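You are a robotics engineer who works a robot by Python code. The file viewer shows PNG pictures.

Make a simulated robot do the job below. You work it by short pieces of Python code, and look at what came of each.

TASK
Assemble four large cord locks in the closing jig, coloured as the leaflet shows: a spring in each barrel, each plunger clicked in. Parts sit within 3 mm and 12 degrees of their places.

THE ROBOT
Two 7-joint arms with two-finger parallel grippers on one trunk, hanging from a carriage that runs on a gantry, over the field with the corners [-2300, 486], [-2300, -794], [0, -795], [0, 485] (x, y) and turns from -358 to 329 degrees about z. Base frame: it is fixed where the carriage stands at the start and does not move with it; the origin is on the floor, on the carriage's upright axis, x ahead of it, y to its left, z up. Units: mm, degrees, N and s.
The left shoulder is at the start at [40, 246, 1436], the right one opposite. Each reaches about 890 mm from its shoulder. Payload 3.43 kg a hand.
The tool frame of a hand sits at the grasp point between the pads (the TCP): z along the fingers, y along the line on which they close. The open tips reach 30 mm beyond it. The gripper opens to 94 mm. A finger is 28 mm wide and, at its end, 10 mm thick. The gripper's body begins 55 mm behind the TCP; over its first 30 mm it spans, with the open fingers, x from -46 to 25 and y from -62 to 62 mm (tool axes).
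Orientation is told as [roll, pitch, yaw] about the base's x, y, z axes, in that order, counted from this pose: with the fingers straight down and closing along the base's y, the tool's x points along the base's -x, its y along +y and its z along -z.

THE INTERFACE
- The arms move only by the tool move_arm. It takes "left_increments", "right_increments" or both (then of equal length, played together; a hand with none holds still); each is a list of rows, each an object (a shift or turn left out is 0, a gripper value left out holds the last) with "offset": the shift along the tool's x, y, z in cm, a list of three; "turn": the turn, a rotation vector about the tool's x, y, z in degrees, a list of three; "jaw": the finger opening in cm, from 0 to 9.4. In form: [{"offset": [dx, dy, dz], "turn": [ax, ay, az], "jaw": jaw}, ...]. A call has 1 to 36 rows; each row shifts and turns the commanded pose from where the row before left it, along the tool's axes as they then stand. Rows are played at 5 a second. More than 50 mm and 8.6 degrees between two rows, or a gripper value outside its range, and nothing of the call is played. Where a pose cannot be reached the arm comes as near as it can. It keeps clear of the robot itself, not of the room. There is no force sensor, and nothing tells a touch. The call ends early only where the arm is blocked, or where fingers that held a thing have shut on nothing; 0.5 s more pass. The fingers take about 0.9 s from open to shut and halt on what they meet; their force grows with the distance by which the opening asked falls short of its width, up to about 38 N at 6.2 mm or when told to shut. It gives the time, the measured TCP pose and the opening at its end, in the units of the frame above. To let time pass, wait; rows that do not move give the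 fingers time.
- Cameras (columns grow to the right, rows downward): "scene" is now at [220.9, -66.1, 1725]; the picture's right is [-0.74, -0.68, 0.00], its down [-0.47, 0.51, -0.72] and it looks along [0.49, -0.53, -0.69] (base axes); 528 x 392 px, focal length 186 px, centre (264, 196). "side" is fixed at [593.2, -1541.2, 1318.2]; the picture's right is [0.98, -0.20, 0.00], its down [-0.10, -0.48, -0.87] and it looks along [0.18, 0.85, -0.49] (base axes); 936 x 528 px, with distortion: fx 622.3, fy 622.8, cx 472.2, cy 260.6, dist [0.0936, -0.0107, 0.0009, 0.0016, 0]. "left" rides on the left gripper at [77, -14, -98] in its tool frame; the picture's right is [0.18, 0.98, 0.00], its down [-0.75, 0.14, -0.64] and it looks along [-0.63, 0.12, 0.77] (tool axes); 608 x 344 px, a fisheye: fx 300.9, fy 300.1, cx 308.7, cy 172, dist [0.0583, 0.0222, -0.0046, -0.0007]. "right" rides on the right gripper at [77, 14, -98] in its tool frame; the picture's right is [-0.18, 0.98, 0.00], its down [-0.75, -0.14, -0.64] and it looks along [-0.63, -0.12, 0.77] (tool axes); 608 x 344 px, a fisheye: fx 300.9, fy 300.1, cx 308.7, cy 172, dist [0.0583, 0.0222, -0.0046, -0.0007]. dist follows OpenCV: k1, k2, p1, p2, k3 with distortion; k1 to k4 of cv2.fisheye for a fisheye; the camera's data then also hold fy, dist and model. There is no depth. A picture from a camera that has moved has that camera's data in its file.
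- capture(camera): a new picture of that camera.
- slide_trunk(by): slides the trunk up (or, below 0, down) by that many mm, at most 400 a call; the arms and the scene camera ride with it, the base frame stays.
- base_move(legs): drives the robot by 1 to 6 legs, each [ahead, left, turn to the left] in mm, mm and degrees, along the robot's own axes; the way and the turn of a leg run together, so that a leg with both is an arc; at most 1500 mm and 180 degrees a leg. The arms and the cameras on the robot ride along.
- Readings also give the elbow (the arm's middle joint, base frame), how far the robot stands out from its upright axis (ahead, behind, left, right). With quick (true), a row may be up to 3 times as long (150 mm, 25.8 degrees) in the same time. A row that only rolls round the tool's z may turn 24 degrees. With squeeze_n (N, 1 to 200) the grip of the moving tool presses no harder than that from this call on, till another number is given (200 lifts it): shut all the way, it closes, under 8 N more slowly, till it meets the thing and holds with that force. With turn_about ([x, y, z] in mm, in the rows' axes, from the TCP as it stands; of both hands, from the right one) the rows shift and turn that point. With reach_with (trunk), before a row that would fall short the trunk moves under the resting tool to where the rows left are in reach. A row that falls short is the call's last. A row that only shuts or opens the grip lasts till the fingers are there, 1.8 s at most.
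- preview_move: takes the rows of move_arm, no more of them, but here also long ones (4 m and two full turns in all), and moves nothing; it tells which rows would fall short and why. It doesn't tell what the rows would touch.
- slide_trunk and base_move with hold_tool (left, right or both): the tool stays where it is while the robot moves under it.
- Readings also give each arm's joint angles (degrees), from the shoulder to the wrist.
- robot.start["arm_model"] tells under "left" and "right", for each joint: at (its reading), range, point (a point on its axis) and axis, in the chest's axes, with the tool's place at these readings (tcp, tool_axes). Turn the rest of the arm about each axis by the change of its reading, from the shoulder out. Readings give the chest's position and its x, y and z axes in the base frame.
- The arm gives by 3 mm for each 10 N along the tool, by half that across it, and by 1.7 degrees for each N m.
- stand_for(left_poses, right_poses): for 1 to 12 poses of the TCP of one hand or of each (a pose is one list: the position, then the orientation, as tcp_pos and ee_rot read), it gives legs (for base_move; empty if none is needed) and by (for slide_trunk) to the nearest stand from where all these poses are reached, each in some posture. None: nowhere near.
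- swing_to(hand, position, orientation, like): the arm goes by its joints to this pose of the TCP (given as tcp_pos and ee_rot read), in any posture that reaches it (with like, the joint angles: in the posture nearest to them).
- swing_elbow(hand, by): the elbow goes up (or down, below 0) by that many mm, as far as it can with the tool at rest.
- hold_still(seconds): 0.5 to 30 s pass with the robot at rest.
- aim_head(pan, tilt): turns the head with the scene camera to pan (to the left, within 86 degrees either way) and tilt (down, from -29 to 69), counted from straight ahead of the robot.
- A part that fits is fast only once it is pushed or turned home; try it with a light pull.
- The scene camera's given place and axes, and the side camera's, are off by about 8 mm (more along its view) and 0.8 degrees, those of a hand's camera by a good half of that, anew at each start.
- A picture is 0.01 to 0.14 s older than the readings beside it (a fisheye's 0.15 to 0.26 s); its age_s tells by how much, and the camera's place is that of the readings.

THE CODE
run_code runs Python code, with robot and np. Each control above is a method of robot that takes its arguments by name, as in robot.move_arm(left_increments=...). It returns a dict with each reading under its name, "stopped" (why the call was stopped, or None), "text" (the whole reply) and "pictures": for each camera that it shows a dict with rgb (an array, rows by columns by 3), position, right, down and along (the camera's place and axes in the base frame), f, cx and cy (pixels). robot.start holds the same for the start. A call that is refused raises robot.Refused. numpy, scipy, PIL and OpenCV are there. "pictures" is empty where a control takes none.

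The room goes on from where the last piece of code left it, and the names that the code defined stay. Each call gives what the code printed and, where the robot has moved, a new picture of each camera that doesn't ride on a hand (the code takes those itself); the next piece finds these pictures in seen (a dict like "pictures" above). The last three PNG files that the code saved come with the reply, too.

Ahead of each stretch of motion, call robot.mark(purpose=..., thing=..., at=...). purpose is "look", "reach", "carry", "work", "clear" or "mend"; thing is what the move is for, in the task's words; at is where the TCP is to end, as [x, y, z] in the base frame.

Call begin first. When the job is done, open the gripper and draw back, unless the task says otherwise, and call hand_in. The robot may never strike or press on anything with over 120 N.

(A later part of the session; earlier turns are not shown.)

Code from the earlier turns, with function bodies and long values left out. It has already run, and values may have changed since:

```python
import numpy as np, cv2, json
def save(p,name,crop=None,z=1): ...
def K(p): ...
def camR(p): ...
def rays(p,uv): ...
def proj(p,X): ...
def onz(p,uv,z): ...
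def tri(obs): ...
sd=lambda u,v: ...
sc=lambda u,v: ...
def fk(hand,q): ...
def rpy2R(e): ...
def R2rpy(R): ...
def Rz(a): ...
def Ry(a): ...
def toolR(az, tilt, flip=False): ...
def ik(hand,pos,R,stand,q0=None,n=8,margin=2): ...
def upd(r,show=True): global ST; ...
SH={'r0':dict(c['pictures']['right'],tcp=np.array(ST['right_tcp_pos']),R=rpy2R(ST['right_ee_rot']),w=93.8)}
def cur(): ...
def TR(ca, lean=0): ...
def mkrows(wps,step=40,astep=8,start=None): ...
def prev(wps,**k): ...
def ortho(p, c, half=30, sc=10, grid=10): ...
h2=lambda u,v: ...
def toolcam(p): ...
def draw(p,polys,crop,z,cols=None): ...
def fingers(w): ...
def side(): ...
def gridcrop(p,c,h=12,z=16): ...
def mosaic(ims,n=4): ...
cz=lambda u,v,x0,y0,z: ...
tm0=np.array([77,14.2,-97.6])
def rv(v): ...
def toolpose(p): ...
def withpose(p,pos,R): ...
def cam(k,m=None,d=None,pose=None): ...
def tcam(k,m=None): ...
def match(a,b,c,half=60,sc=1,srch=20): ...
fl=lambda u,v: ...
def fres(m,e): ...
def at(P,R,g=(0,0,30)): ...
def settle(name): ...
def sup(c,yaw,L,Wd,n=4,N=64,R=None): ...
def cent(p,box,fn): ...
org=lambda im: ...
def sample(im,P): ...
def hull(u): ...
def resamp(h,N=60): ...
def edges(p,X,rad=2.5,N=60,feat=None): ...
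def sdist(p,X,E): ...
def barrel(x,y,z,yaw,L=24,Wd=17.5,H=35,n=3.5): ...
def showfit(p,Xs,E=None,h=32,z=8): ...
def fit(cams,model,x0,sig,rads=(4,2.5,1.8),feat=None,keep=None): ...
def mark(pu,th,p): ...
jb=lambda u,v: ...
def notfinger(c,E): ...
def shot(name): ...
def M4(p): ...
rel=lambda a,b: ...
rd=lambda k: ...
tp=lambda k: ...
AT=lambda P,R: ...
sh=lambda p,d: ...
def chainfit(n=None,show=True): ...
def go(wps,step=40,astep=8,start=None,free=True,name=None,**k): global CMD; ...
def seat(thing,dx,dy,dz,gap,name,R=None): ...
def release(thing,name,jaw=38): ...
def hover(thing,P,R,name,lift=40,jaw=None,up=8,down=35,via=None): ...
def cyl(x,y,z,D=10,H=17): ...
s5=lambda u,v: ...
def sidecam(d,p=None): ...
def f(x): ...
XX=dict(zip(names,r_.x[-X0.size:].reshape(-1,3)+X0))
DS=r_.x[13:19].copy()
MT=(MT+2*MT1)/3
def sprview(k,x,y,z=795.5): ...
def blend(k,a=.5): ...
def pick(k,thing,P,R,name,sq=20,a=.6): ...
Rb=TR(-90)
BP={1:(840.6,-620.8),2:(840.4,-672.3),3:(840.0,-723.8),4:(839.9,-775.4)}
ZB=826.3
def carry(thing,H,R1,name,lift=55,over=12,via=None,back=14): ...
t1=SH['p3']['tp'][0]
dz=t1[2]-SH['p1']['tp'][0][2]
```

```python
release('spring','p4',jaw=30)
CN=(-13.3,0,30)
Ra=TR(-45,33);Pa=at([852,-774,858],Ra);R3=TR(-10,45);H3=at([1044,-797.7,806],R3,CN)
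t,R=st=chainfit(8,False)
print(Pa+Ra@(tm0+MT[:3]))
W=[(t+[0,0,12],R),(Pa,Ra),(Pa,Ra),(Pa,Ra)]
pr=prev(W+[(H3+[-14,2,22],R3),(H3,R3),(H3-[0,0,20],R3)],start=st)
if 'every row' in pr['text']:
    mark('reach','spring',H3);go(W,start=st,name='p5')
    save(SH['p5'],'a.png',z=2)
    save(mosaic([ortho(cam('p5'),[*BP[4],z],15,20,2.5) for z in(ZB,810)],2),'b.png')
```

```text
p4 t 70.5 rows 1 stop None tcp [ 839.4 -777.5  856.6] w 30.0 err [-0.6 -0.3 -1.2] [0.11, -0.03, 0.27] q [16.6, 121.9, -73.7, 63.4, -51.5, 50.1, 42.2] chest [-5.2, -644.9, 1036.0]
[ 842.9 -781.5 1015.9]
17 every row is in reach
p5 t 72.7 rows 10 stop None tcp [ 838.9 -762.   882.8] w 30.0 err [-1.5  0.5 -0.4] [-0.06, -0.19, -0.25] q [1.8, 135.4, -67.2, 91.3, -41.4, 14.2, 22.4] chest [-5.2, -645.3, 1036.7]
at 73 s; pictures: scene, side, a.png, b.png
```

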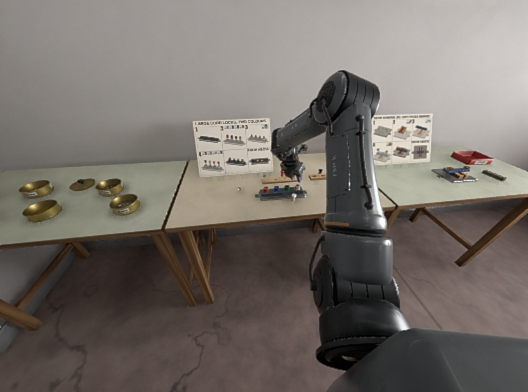

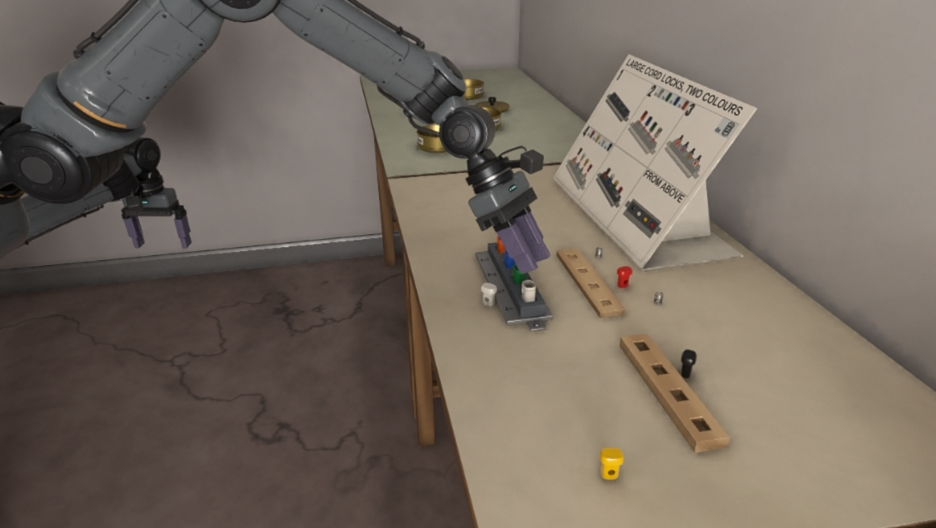

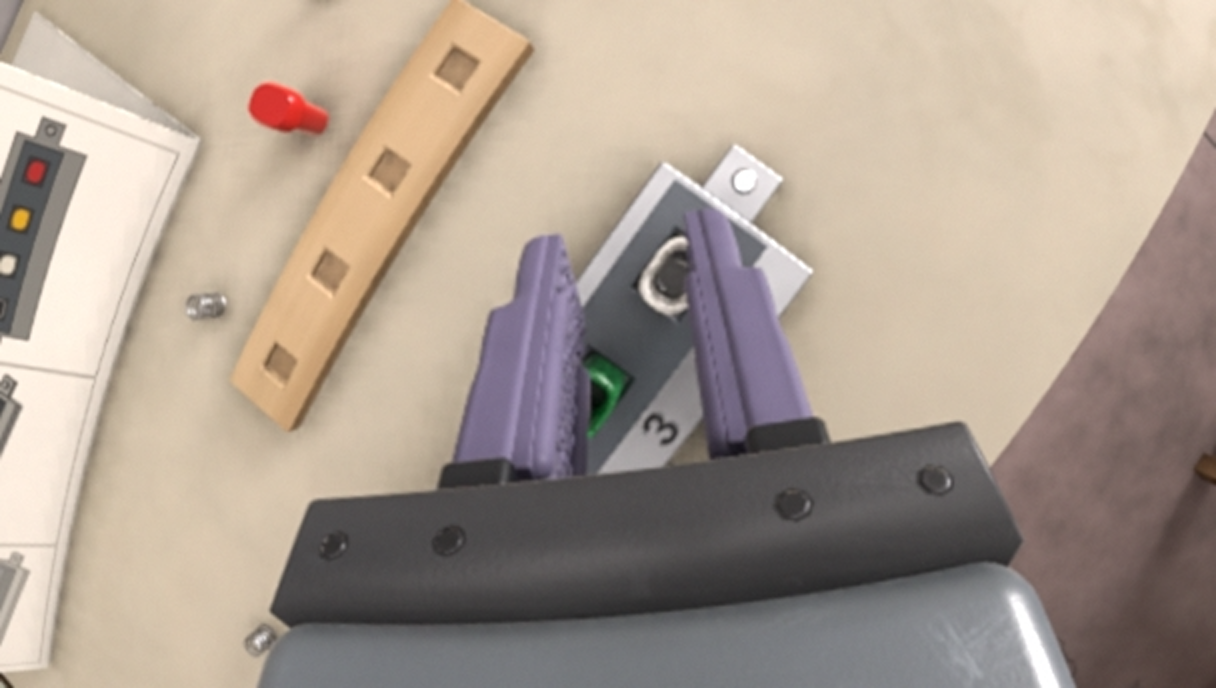

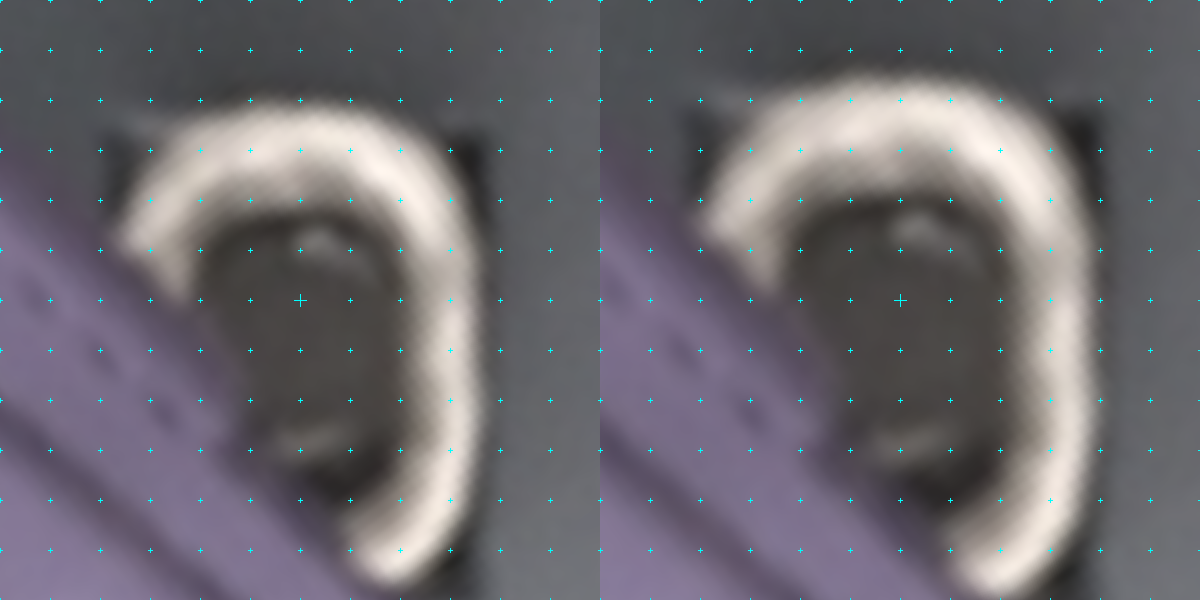

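```python
def gain(im,lo=30,hi=130): return np.clip((im.astype(float)-lo)/(hi-lo)*255,0,255).astype(np.uint8)
save(gain(ortho(cam('p5'),[*BP[4],810],15,20,0)),'c.png')
mark('reach','spring',H3)
go([(Pa+[45,-6,0],TR(-33,37)),(H3+[-14,2,16],R3),(H3+[0,0,3],R3),(H3,R3),(H3,R3),(H3,R3)],name='q0')
save(SH['q0'],'a.png',z=2);save(sprview('q0',1044,-797.7),'b.png')
t,R=SH['q0']['tp'];print(t+R@CN)
```

```text
q0 t 74.8 rows 10 stop None tcp [1031.4 -797.3  837.1] w 30.0 err [-1.  -1.6  0.5] [0.1, -0.01, -0.42] q [0.6, 107.7, -77.5, 46.1, -9.6, 16.1, -10.9] chest [-5.2, -645.1, 1036.7]
[1043.  -799.3  806.5]
at 75 s; pictures: scene, side, c.png, a.png, b.png
```

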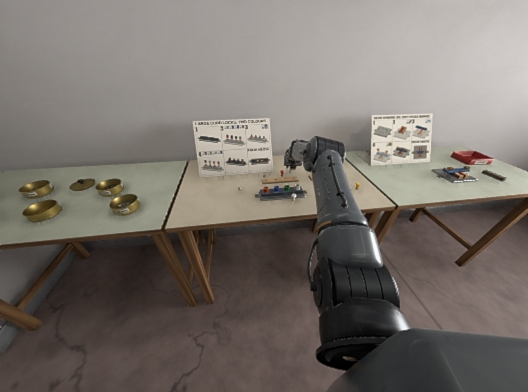

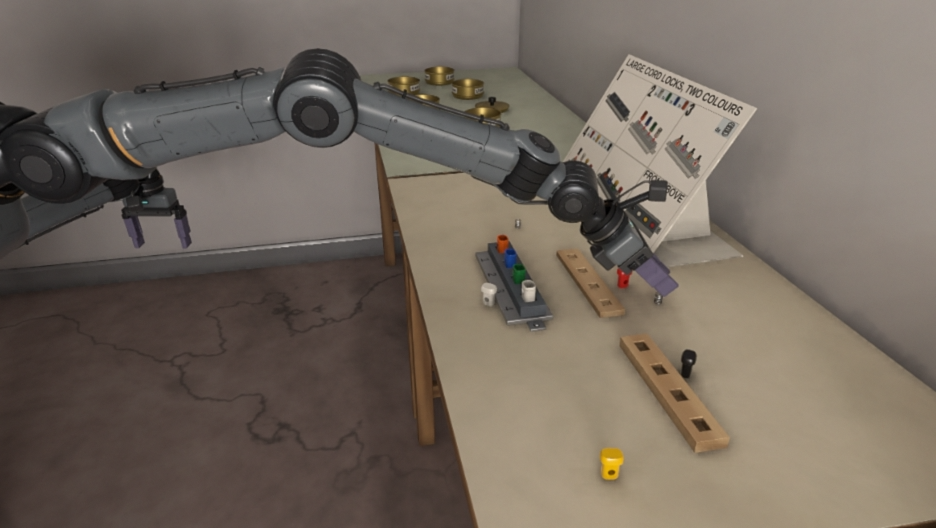

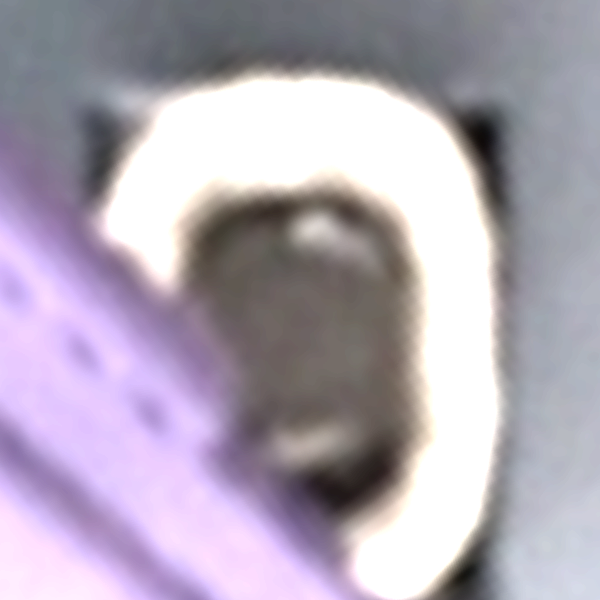

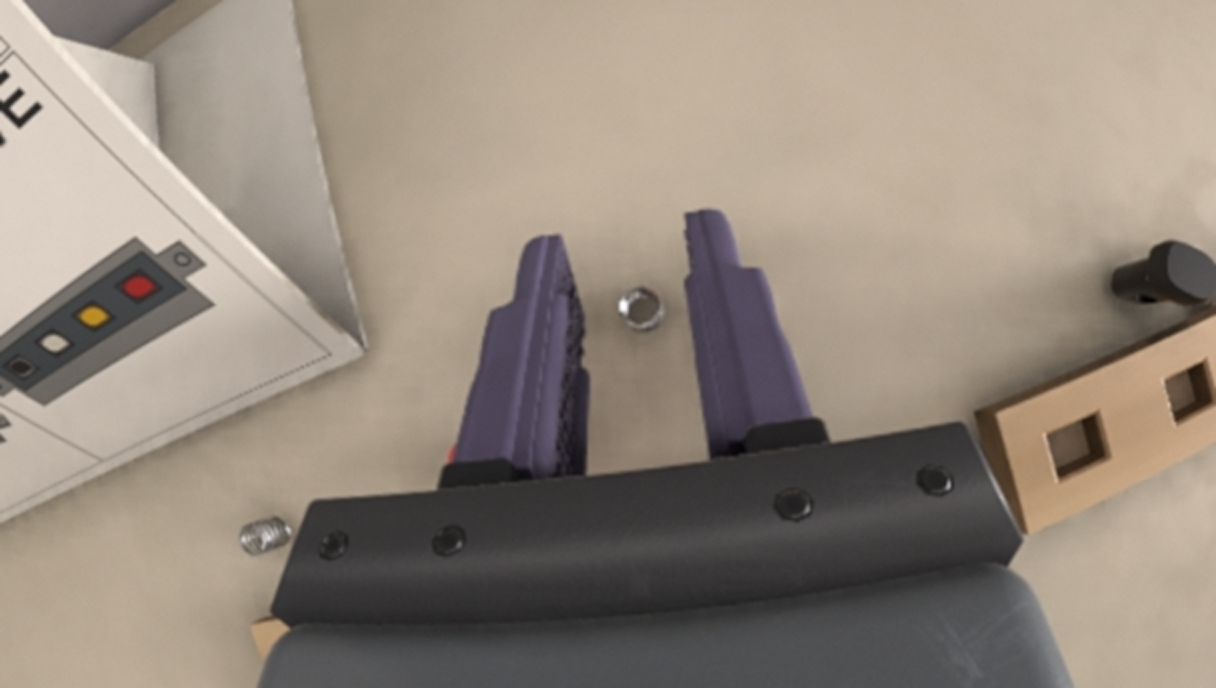

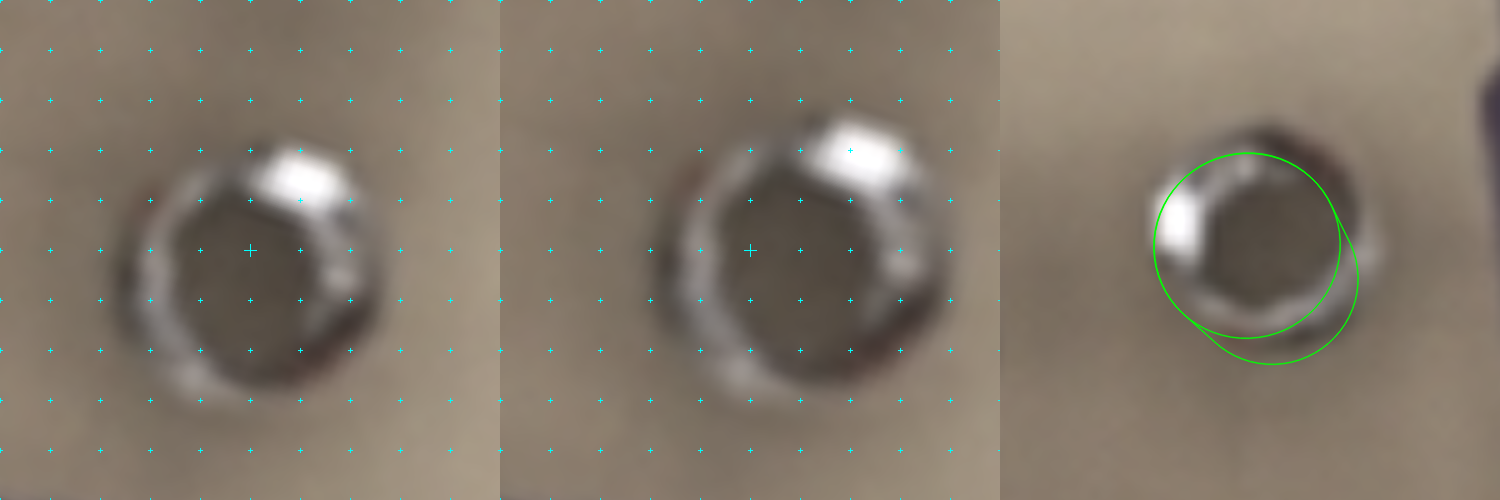

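```python
def pick(k,thing,P,R,name,sq=20,a=.7,g=(0,0,30)):
    G=at(P,R,g);mark('reach',thing,G);st=blend(k,a);h=st[0][2]-G[2]
    go([(G+[0,0,h*.55],R),(G+[0,0,3],R),(G,R),(G,R,0)],start=st,name=name,squeeze_n=sq);return G
G=pick('q0','spring',[1045,-798.6,787],R3,'q1',sq=7,g=CN)
t,R=SH['q1']['tp'];print(t+R@CN)
save(SH['q1'],'a.png',z=2);save(sprview('q1',1045,-798.6),'b.png');save(side(),'c.png',(620,255,690,325),12)
```

```text
q1 t 77.6 rows 4 stop None tcp [1034.8 -795.8  818.5] w 11.5 err [1.4 0.7 0.9] [0.16, -0.1, 0.03] q [0.1, 104.9, -77.1, 43.5, -9.0, 15.8, -11.4] chest [-5.3, -645.0, 1036.7]
[1046.5 -797.8  787.9]
at 78 s; pictures: scene, side, a.png, b.png, c.png
```

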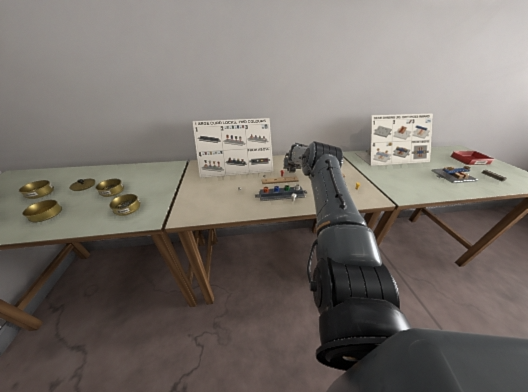

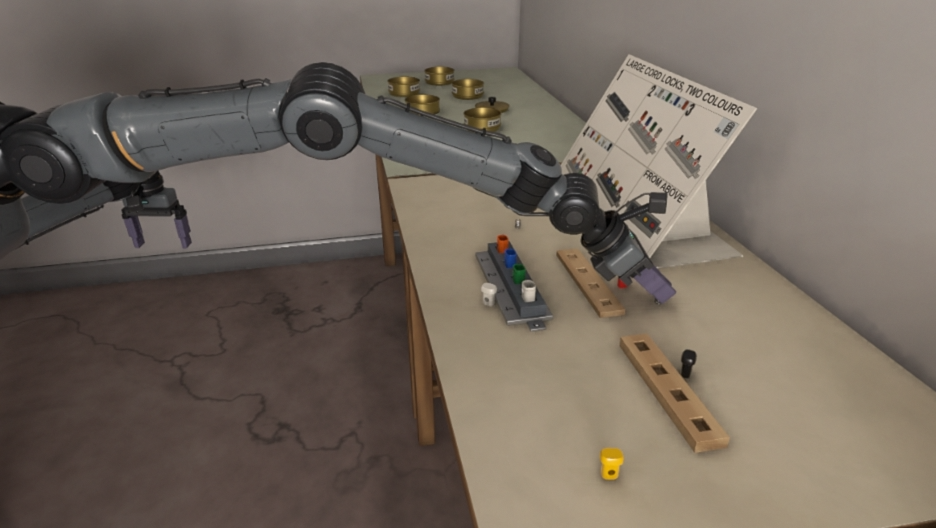

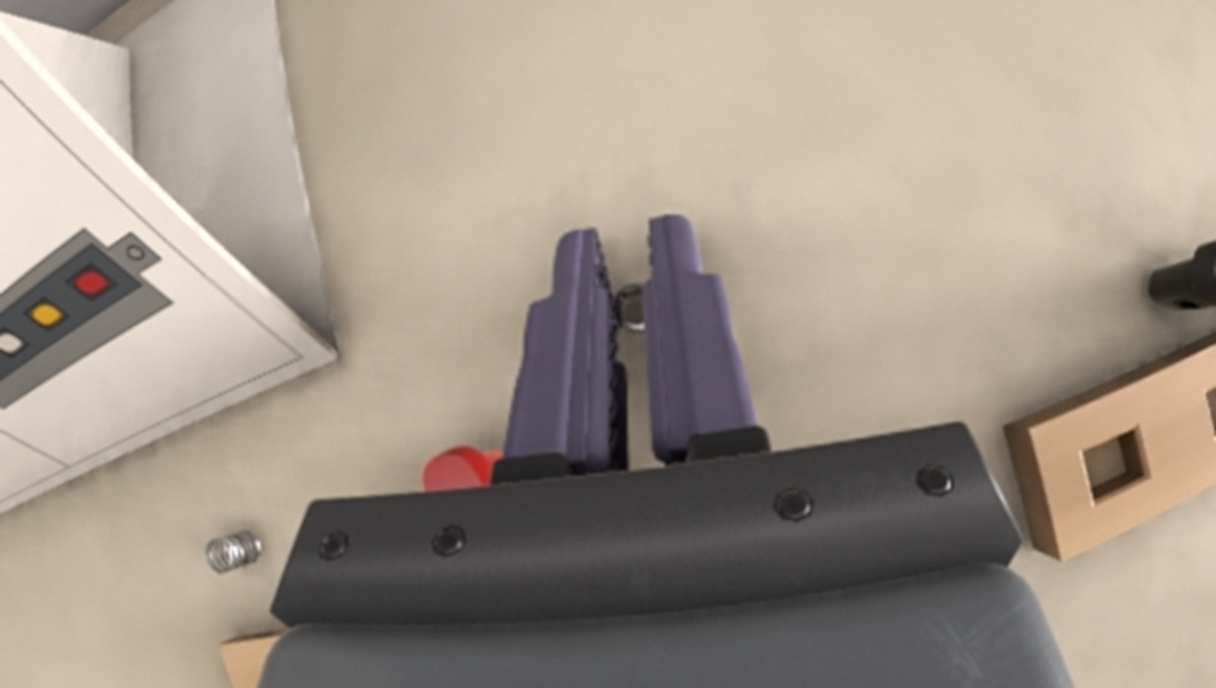

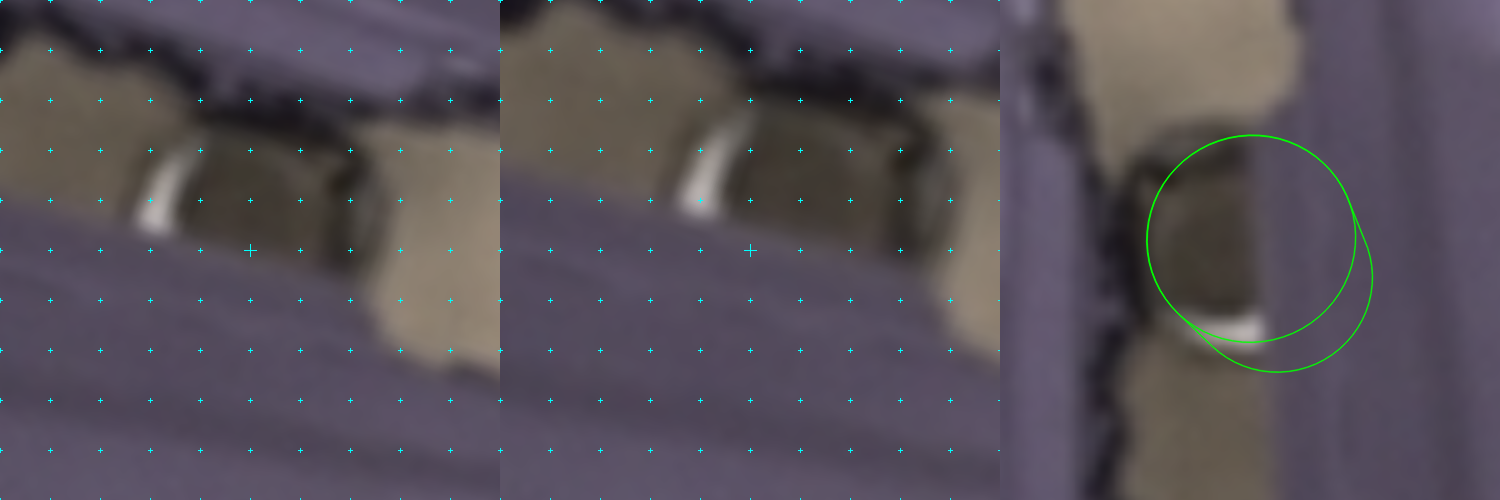

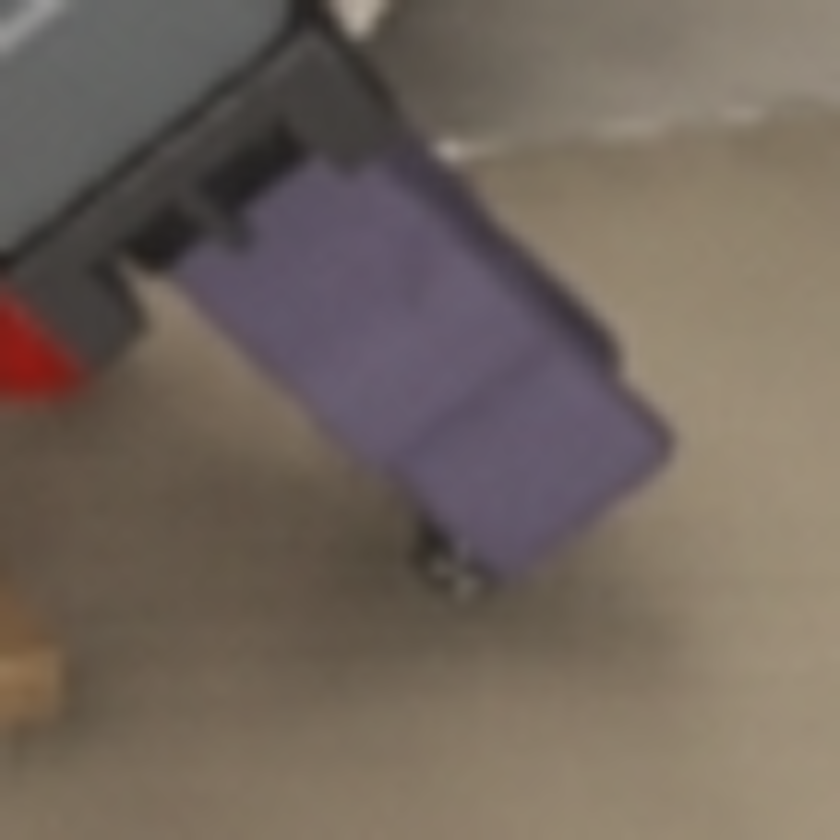

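```python
R1=TR(-90,45)
save(carry('spring',at([840,-724.9,840.5],R1,CN),R1,'q2',lift=58),'a.png',z=2)
t1,R_=SH['q2']['tp'];c1=t1+R_@CN;dz=c1[2]-787.9;print(c1,778.5+dz)
save(mosaic([ortho(cam('q2'),[*BP[3],z],15,20,2.5) for z in(ZB,795.5+dz)]+[ortho(cam('q2'),[*BP[4],ZB],15,20,2.5)],3),'b.png');save(side(),'c.png',(485,230,555,300),12)
```

```text
20 every row is in reach
q2 t 81.5 rows 19 stop None tcp [ 839.2 -711.6  871. ] w 11.4 err [-0.8  1.5 -0.1] [-0.04, -0.03, -0.0] q [-47.2, 127.0, -36.9, 57.3, -71.0, 44.3, 47.2] chest [-5.4, -645.1, 1036.4]
[ 839.3 -723.4  840.4] 831.0348721022532
at 82 s; pictures: scene, side, a.png, b.png, c.png
```

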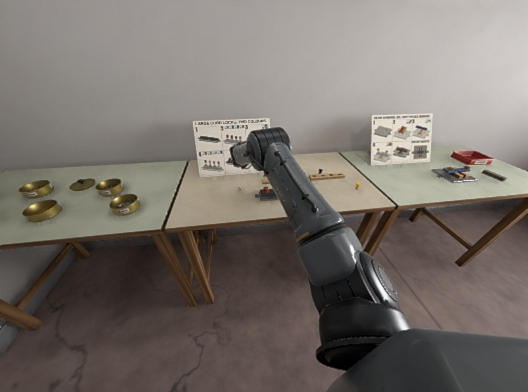

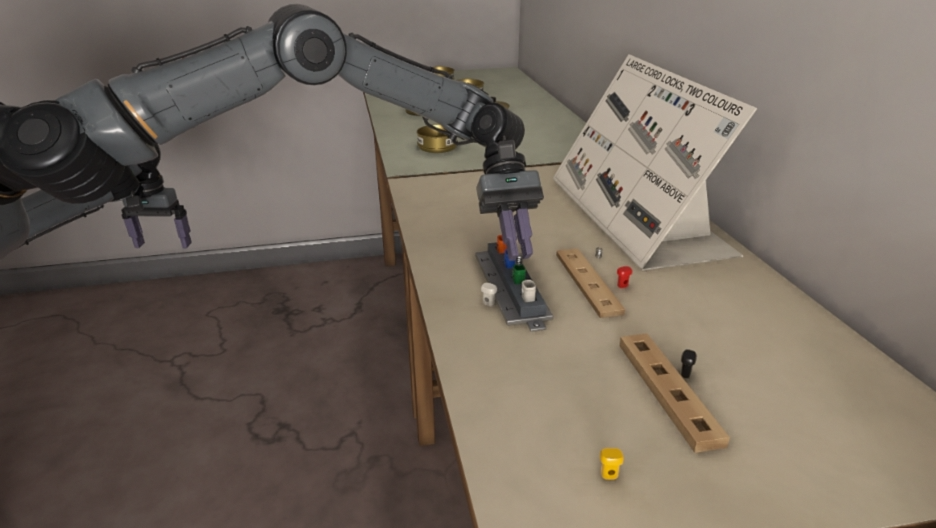

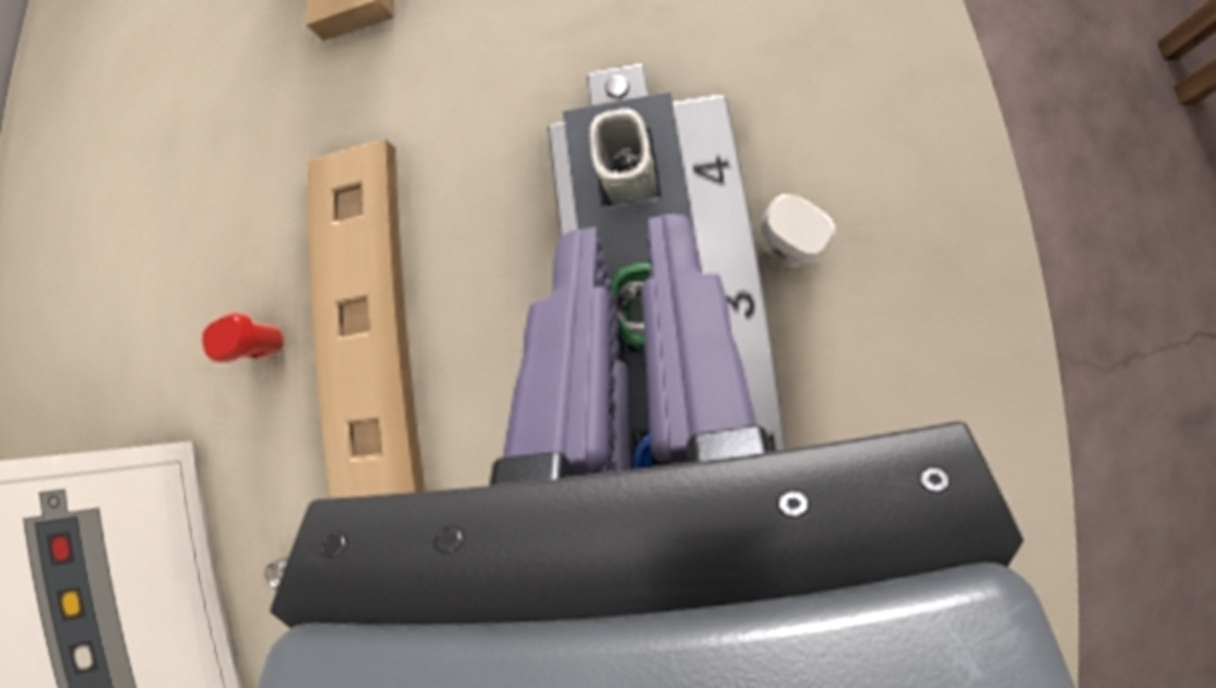

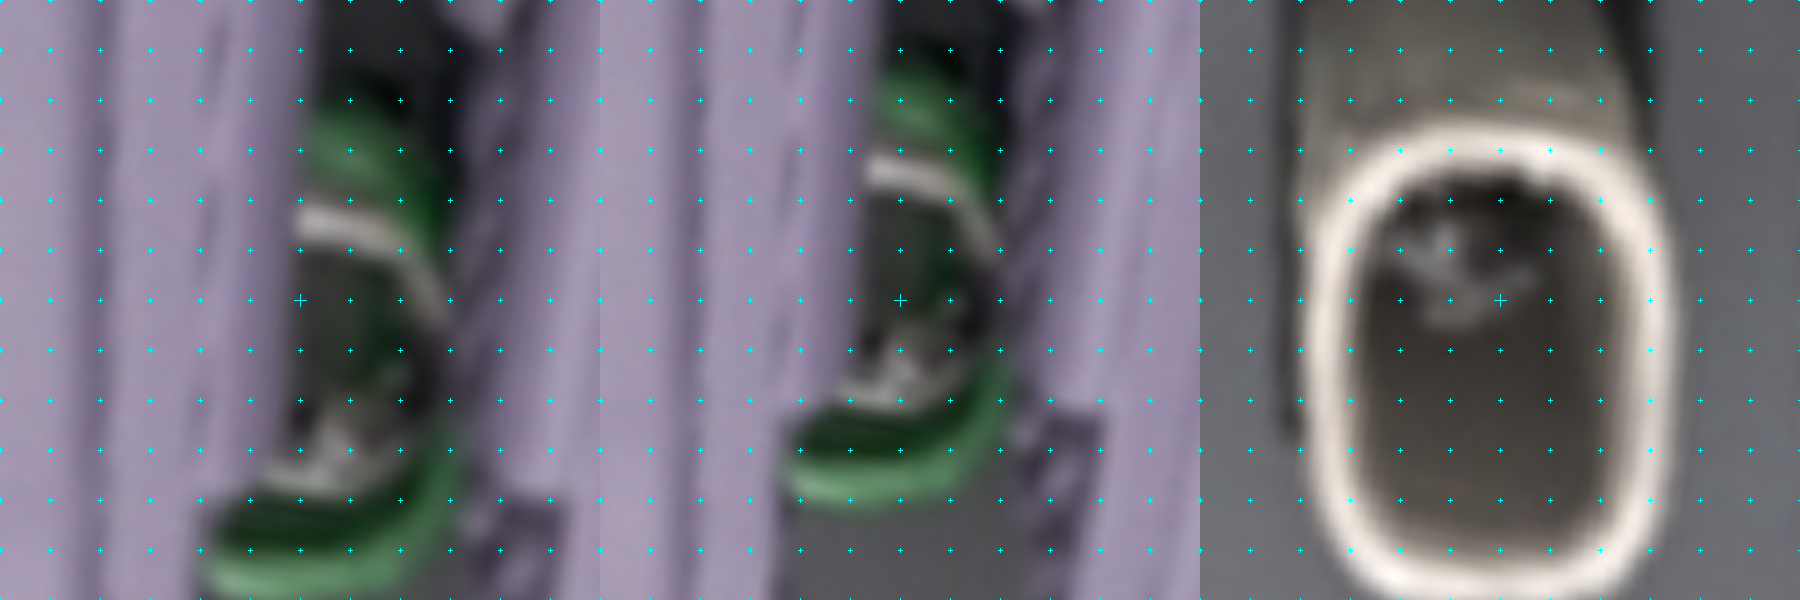

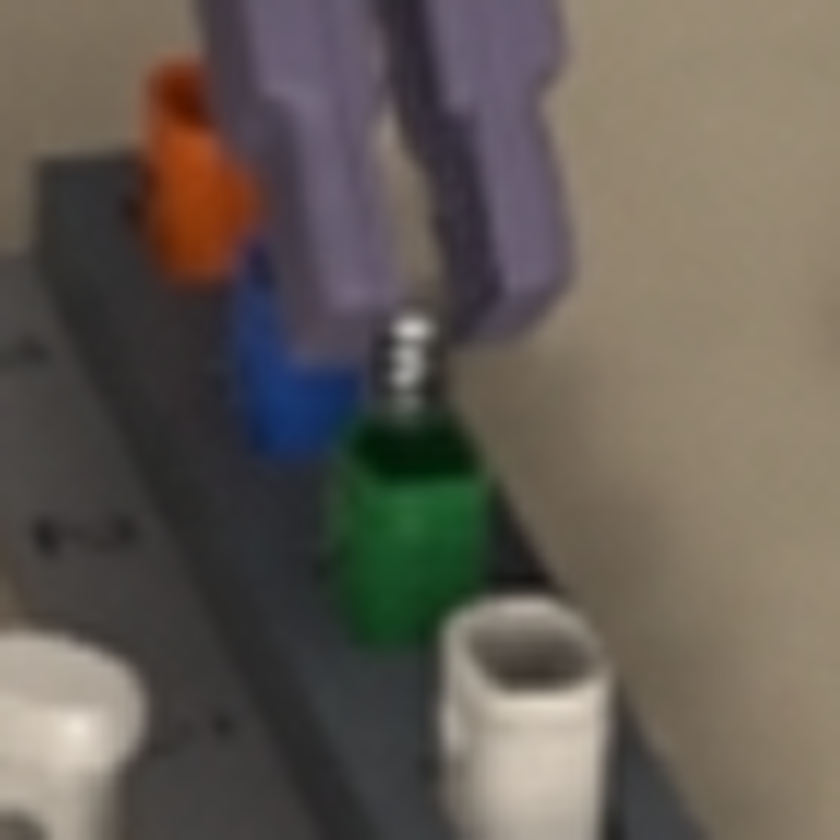

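```python
for k,o in(('q2',dict(scB=(617,86),pc1=(724,96),pc2=(549,124),ra4=(347,201),ra3=(353,315),ra2=(364,437))),('p5',dict(scB=(744,180),pc1=(812,269),pc2=(666,162),ra4=(456,68),ra3=(388,171),ra2=(329,271))),('p2',dict(scB=(600,47),pc1=(738,67),pc2=(520,104),ra4=(295,204),ra3=(348,309)))):
    print(k,{n:(onz(cam(k),h2(*u),XX[n][2])[0]-XX[n])[:2] for n,u in o.items()})
Sx=sidecam(DS,side())
def bj(x,y,z=827): return np.vstack([sup([x,y,z],90,24,18,3.3),sup([x,y,803],90,23.3,17.3,3.3)])
ims=[showfit(Sx,[bj(*BP[i]),sup([*BP[i],827],90,24,18,3.3)],None,16,14) for i in(1,3,4)]
ims+=[showfit(cam(k),[bj(*BP[4]),sup([*BP[4],827],90,24,18,3.3),sup([*BP[4],803],90,27.3,20.5,30,400)],None,32,7) for k in('q2','p5','p2')]
ims+=[showfit(cam('w0'),[bj(*BP[i]),sup([*BP[i],827],90,24,18,3.3),sup([*BP[i],803],90,27.3,20.5,30,400)],None,32,7) for i in(1,2,3)]
save(mosaic(ims,3),'a.png')
```

```text
q2 {'scB': array([-0.6, -4.8]), 'pc1': array([-0.3, -1.8]), 'pc2': array([-0.4, -2.7]), 'ra4': array([-0.5, -2.2]), 'ra3': array([-0.9, -2. ]), 'ra2': array([-0.4, -2. ])}
p5 {'scB': array([-0.5, -3. ]), 'pc1': array([ 0.1, -2.5]), 'pc2': array([-1.3, -2.3]), 'ra4': array([-0.6, -1.2]), 'ra3': array([-0.8, -0.8]), 'ra2': array([-0.7, -1.2])}
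p2 {'scB': array([-0.7, -0.7]), 'pc1': array([-0.4, -0.7]), 'pc2': array([-1.2, -0.7]), 'ra4': array([-1.4, -0.1]), 'ra3': array([-1.2, -1. ])}
at 82 s; pictures: a.png
```

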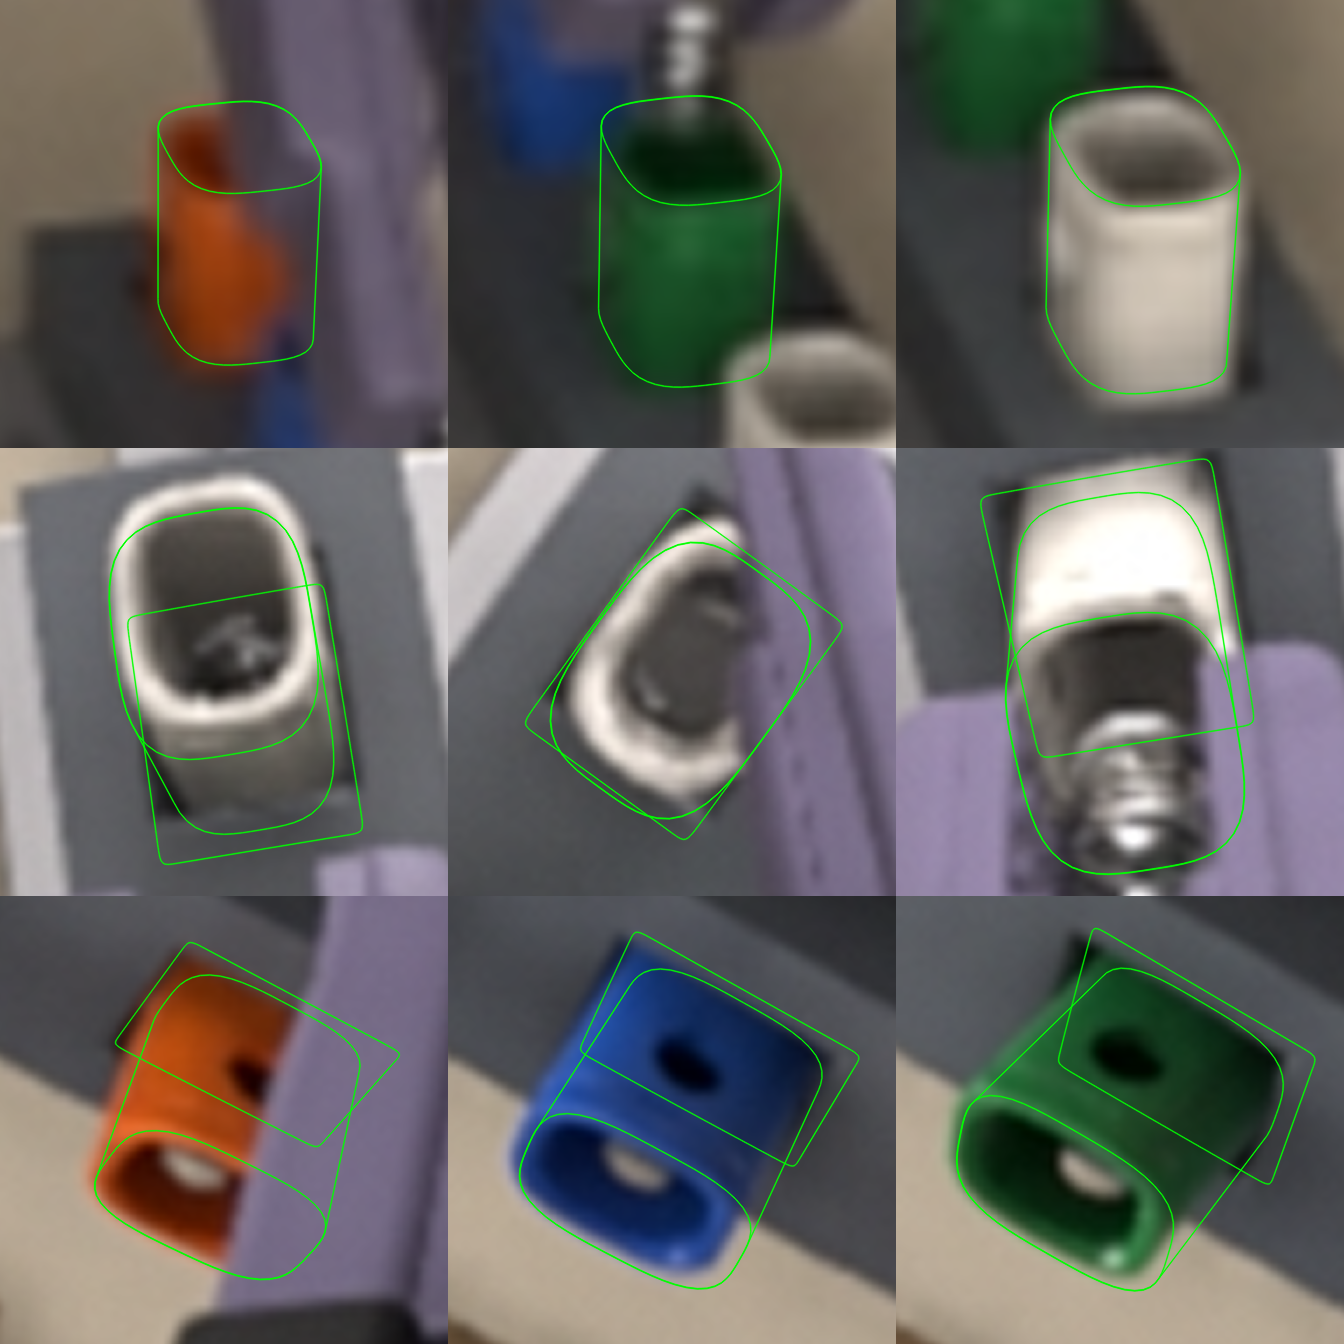

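```python
r=seat('spring',0.3,-3.7,12.3,4.5,'q3')
t1,R_=SH['q3']['tp'];c1=t1+R_@CN;dz=c1[2]-787.9;print(c1,778.5+dz)
save(mosaic([ortho(cam('q3'),[840,-726,z],15,20,2.5) for z in(ZB,795.5+dz)]+[ortho(cam('q3'),[839.9,-777.6,ZB],15,20,2.5)],3),'b.png');save(side(),'c.png',(485,230,555,300),12)
```

```text
q3 t 83.0 rows 7 stop None tcp [ 840.8 -715.7  859.6] w 11.4 err [0.5 1.1 0.8] [-0.04, 0.0, 0.02] q [-48.1, 125.9, -36.0, 57.2, -70.3, 43.3, 48.2] chest [-5.1, -645.0, 1036.5]
[ 840.8 -727.6  829. ] 819.5791741118729
at 83 s; pictures: scene, side, b.png, c.png
```

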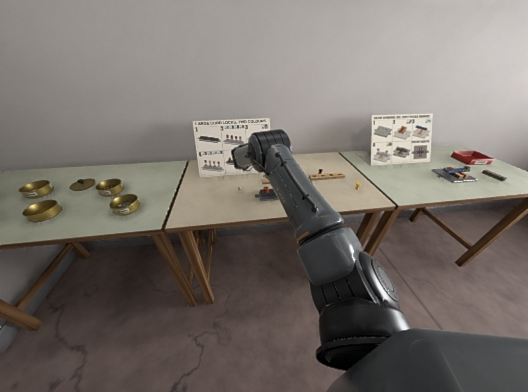

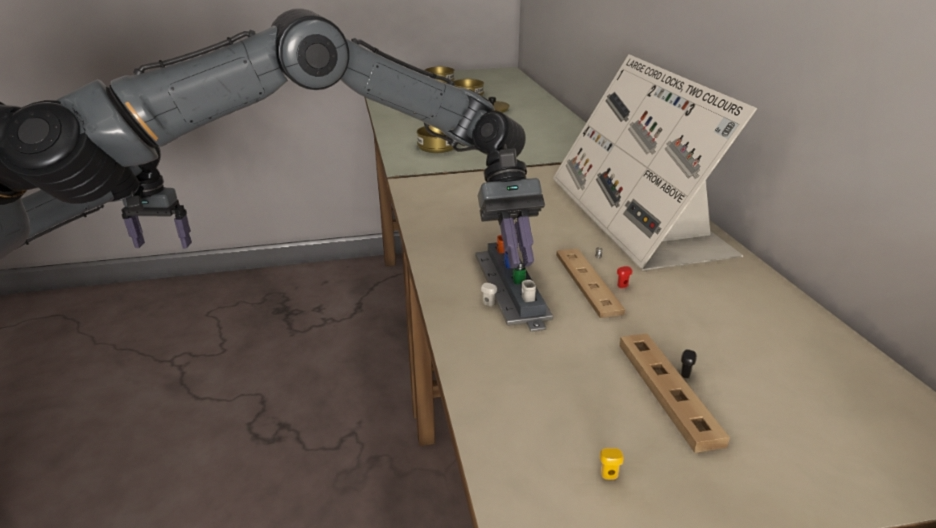

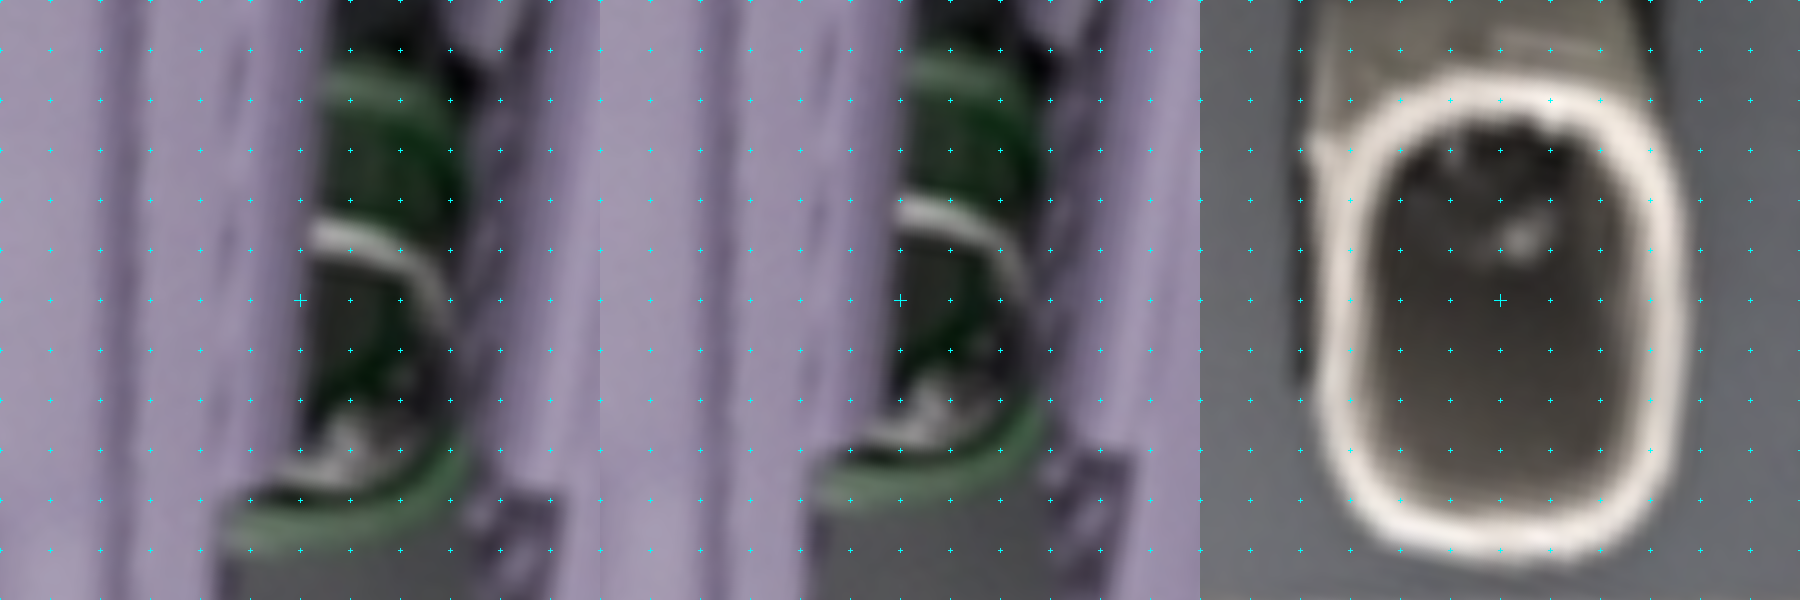

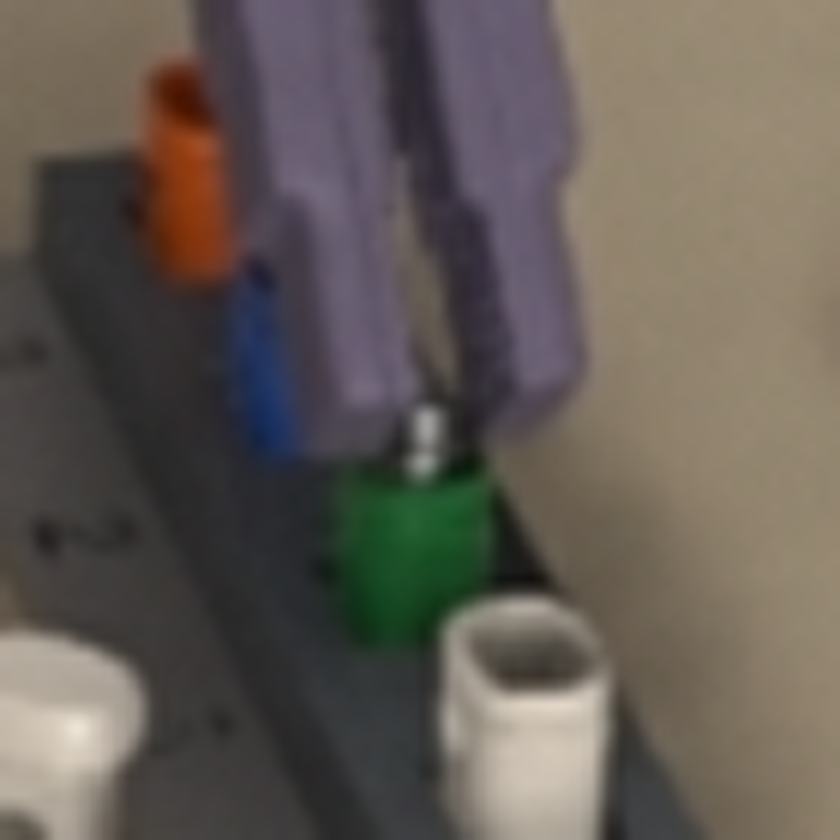

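```python
T,R=CMD;T=T+[-1,.4,-.5];mark('clear','spring',T)
go([(T,R),(T,R,30)],start=CMD,name='q4')
save(SH['q4'],'a.png',z=2)
save(mosaic([ortho(cam('q4'),[840,-726,ZB],15,20,2.5),gain(ortho(cam('q4'),[840,-726,810],15,20,2.5),10,110)],2),'b.png');save(side(),'c.png',(485,230,555,300),12)
```

```text
q4 t 84.1 rows 2 stop None tcp [ 840.  -715.4  856.5] w 29.7 err [ 0.7  1.  -1.8] [-0.07, 0.03, 0.01] q [-47.8, 125.7, -35.9, 57.6, -70.3, 42.8, 48.4] chest [-5.1, -644.9, 1036.4]
at 84 s; pictures: scene, side, a.png, b.png, c.png
```

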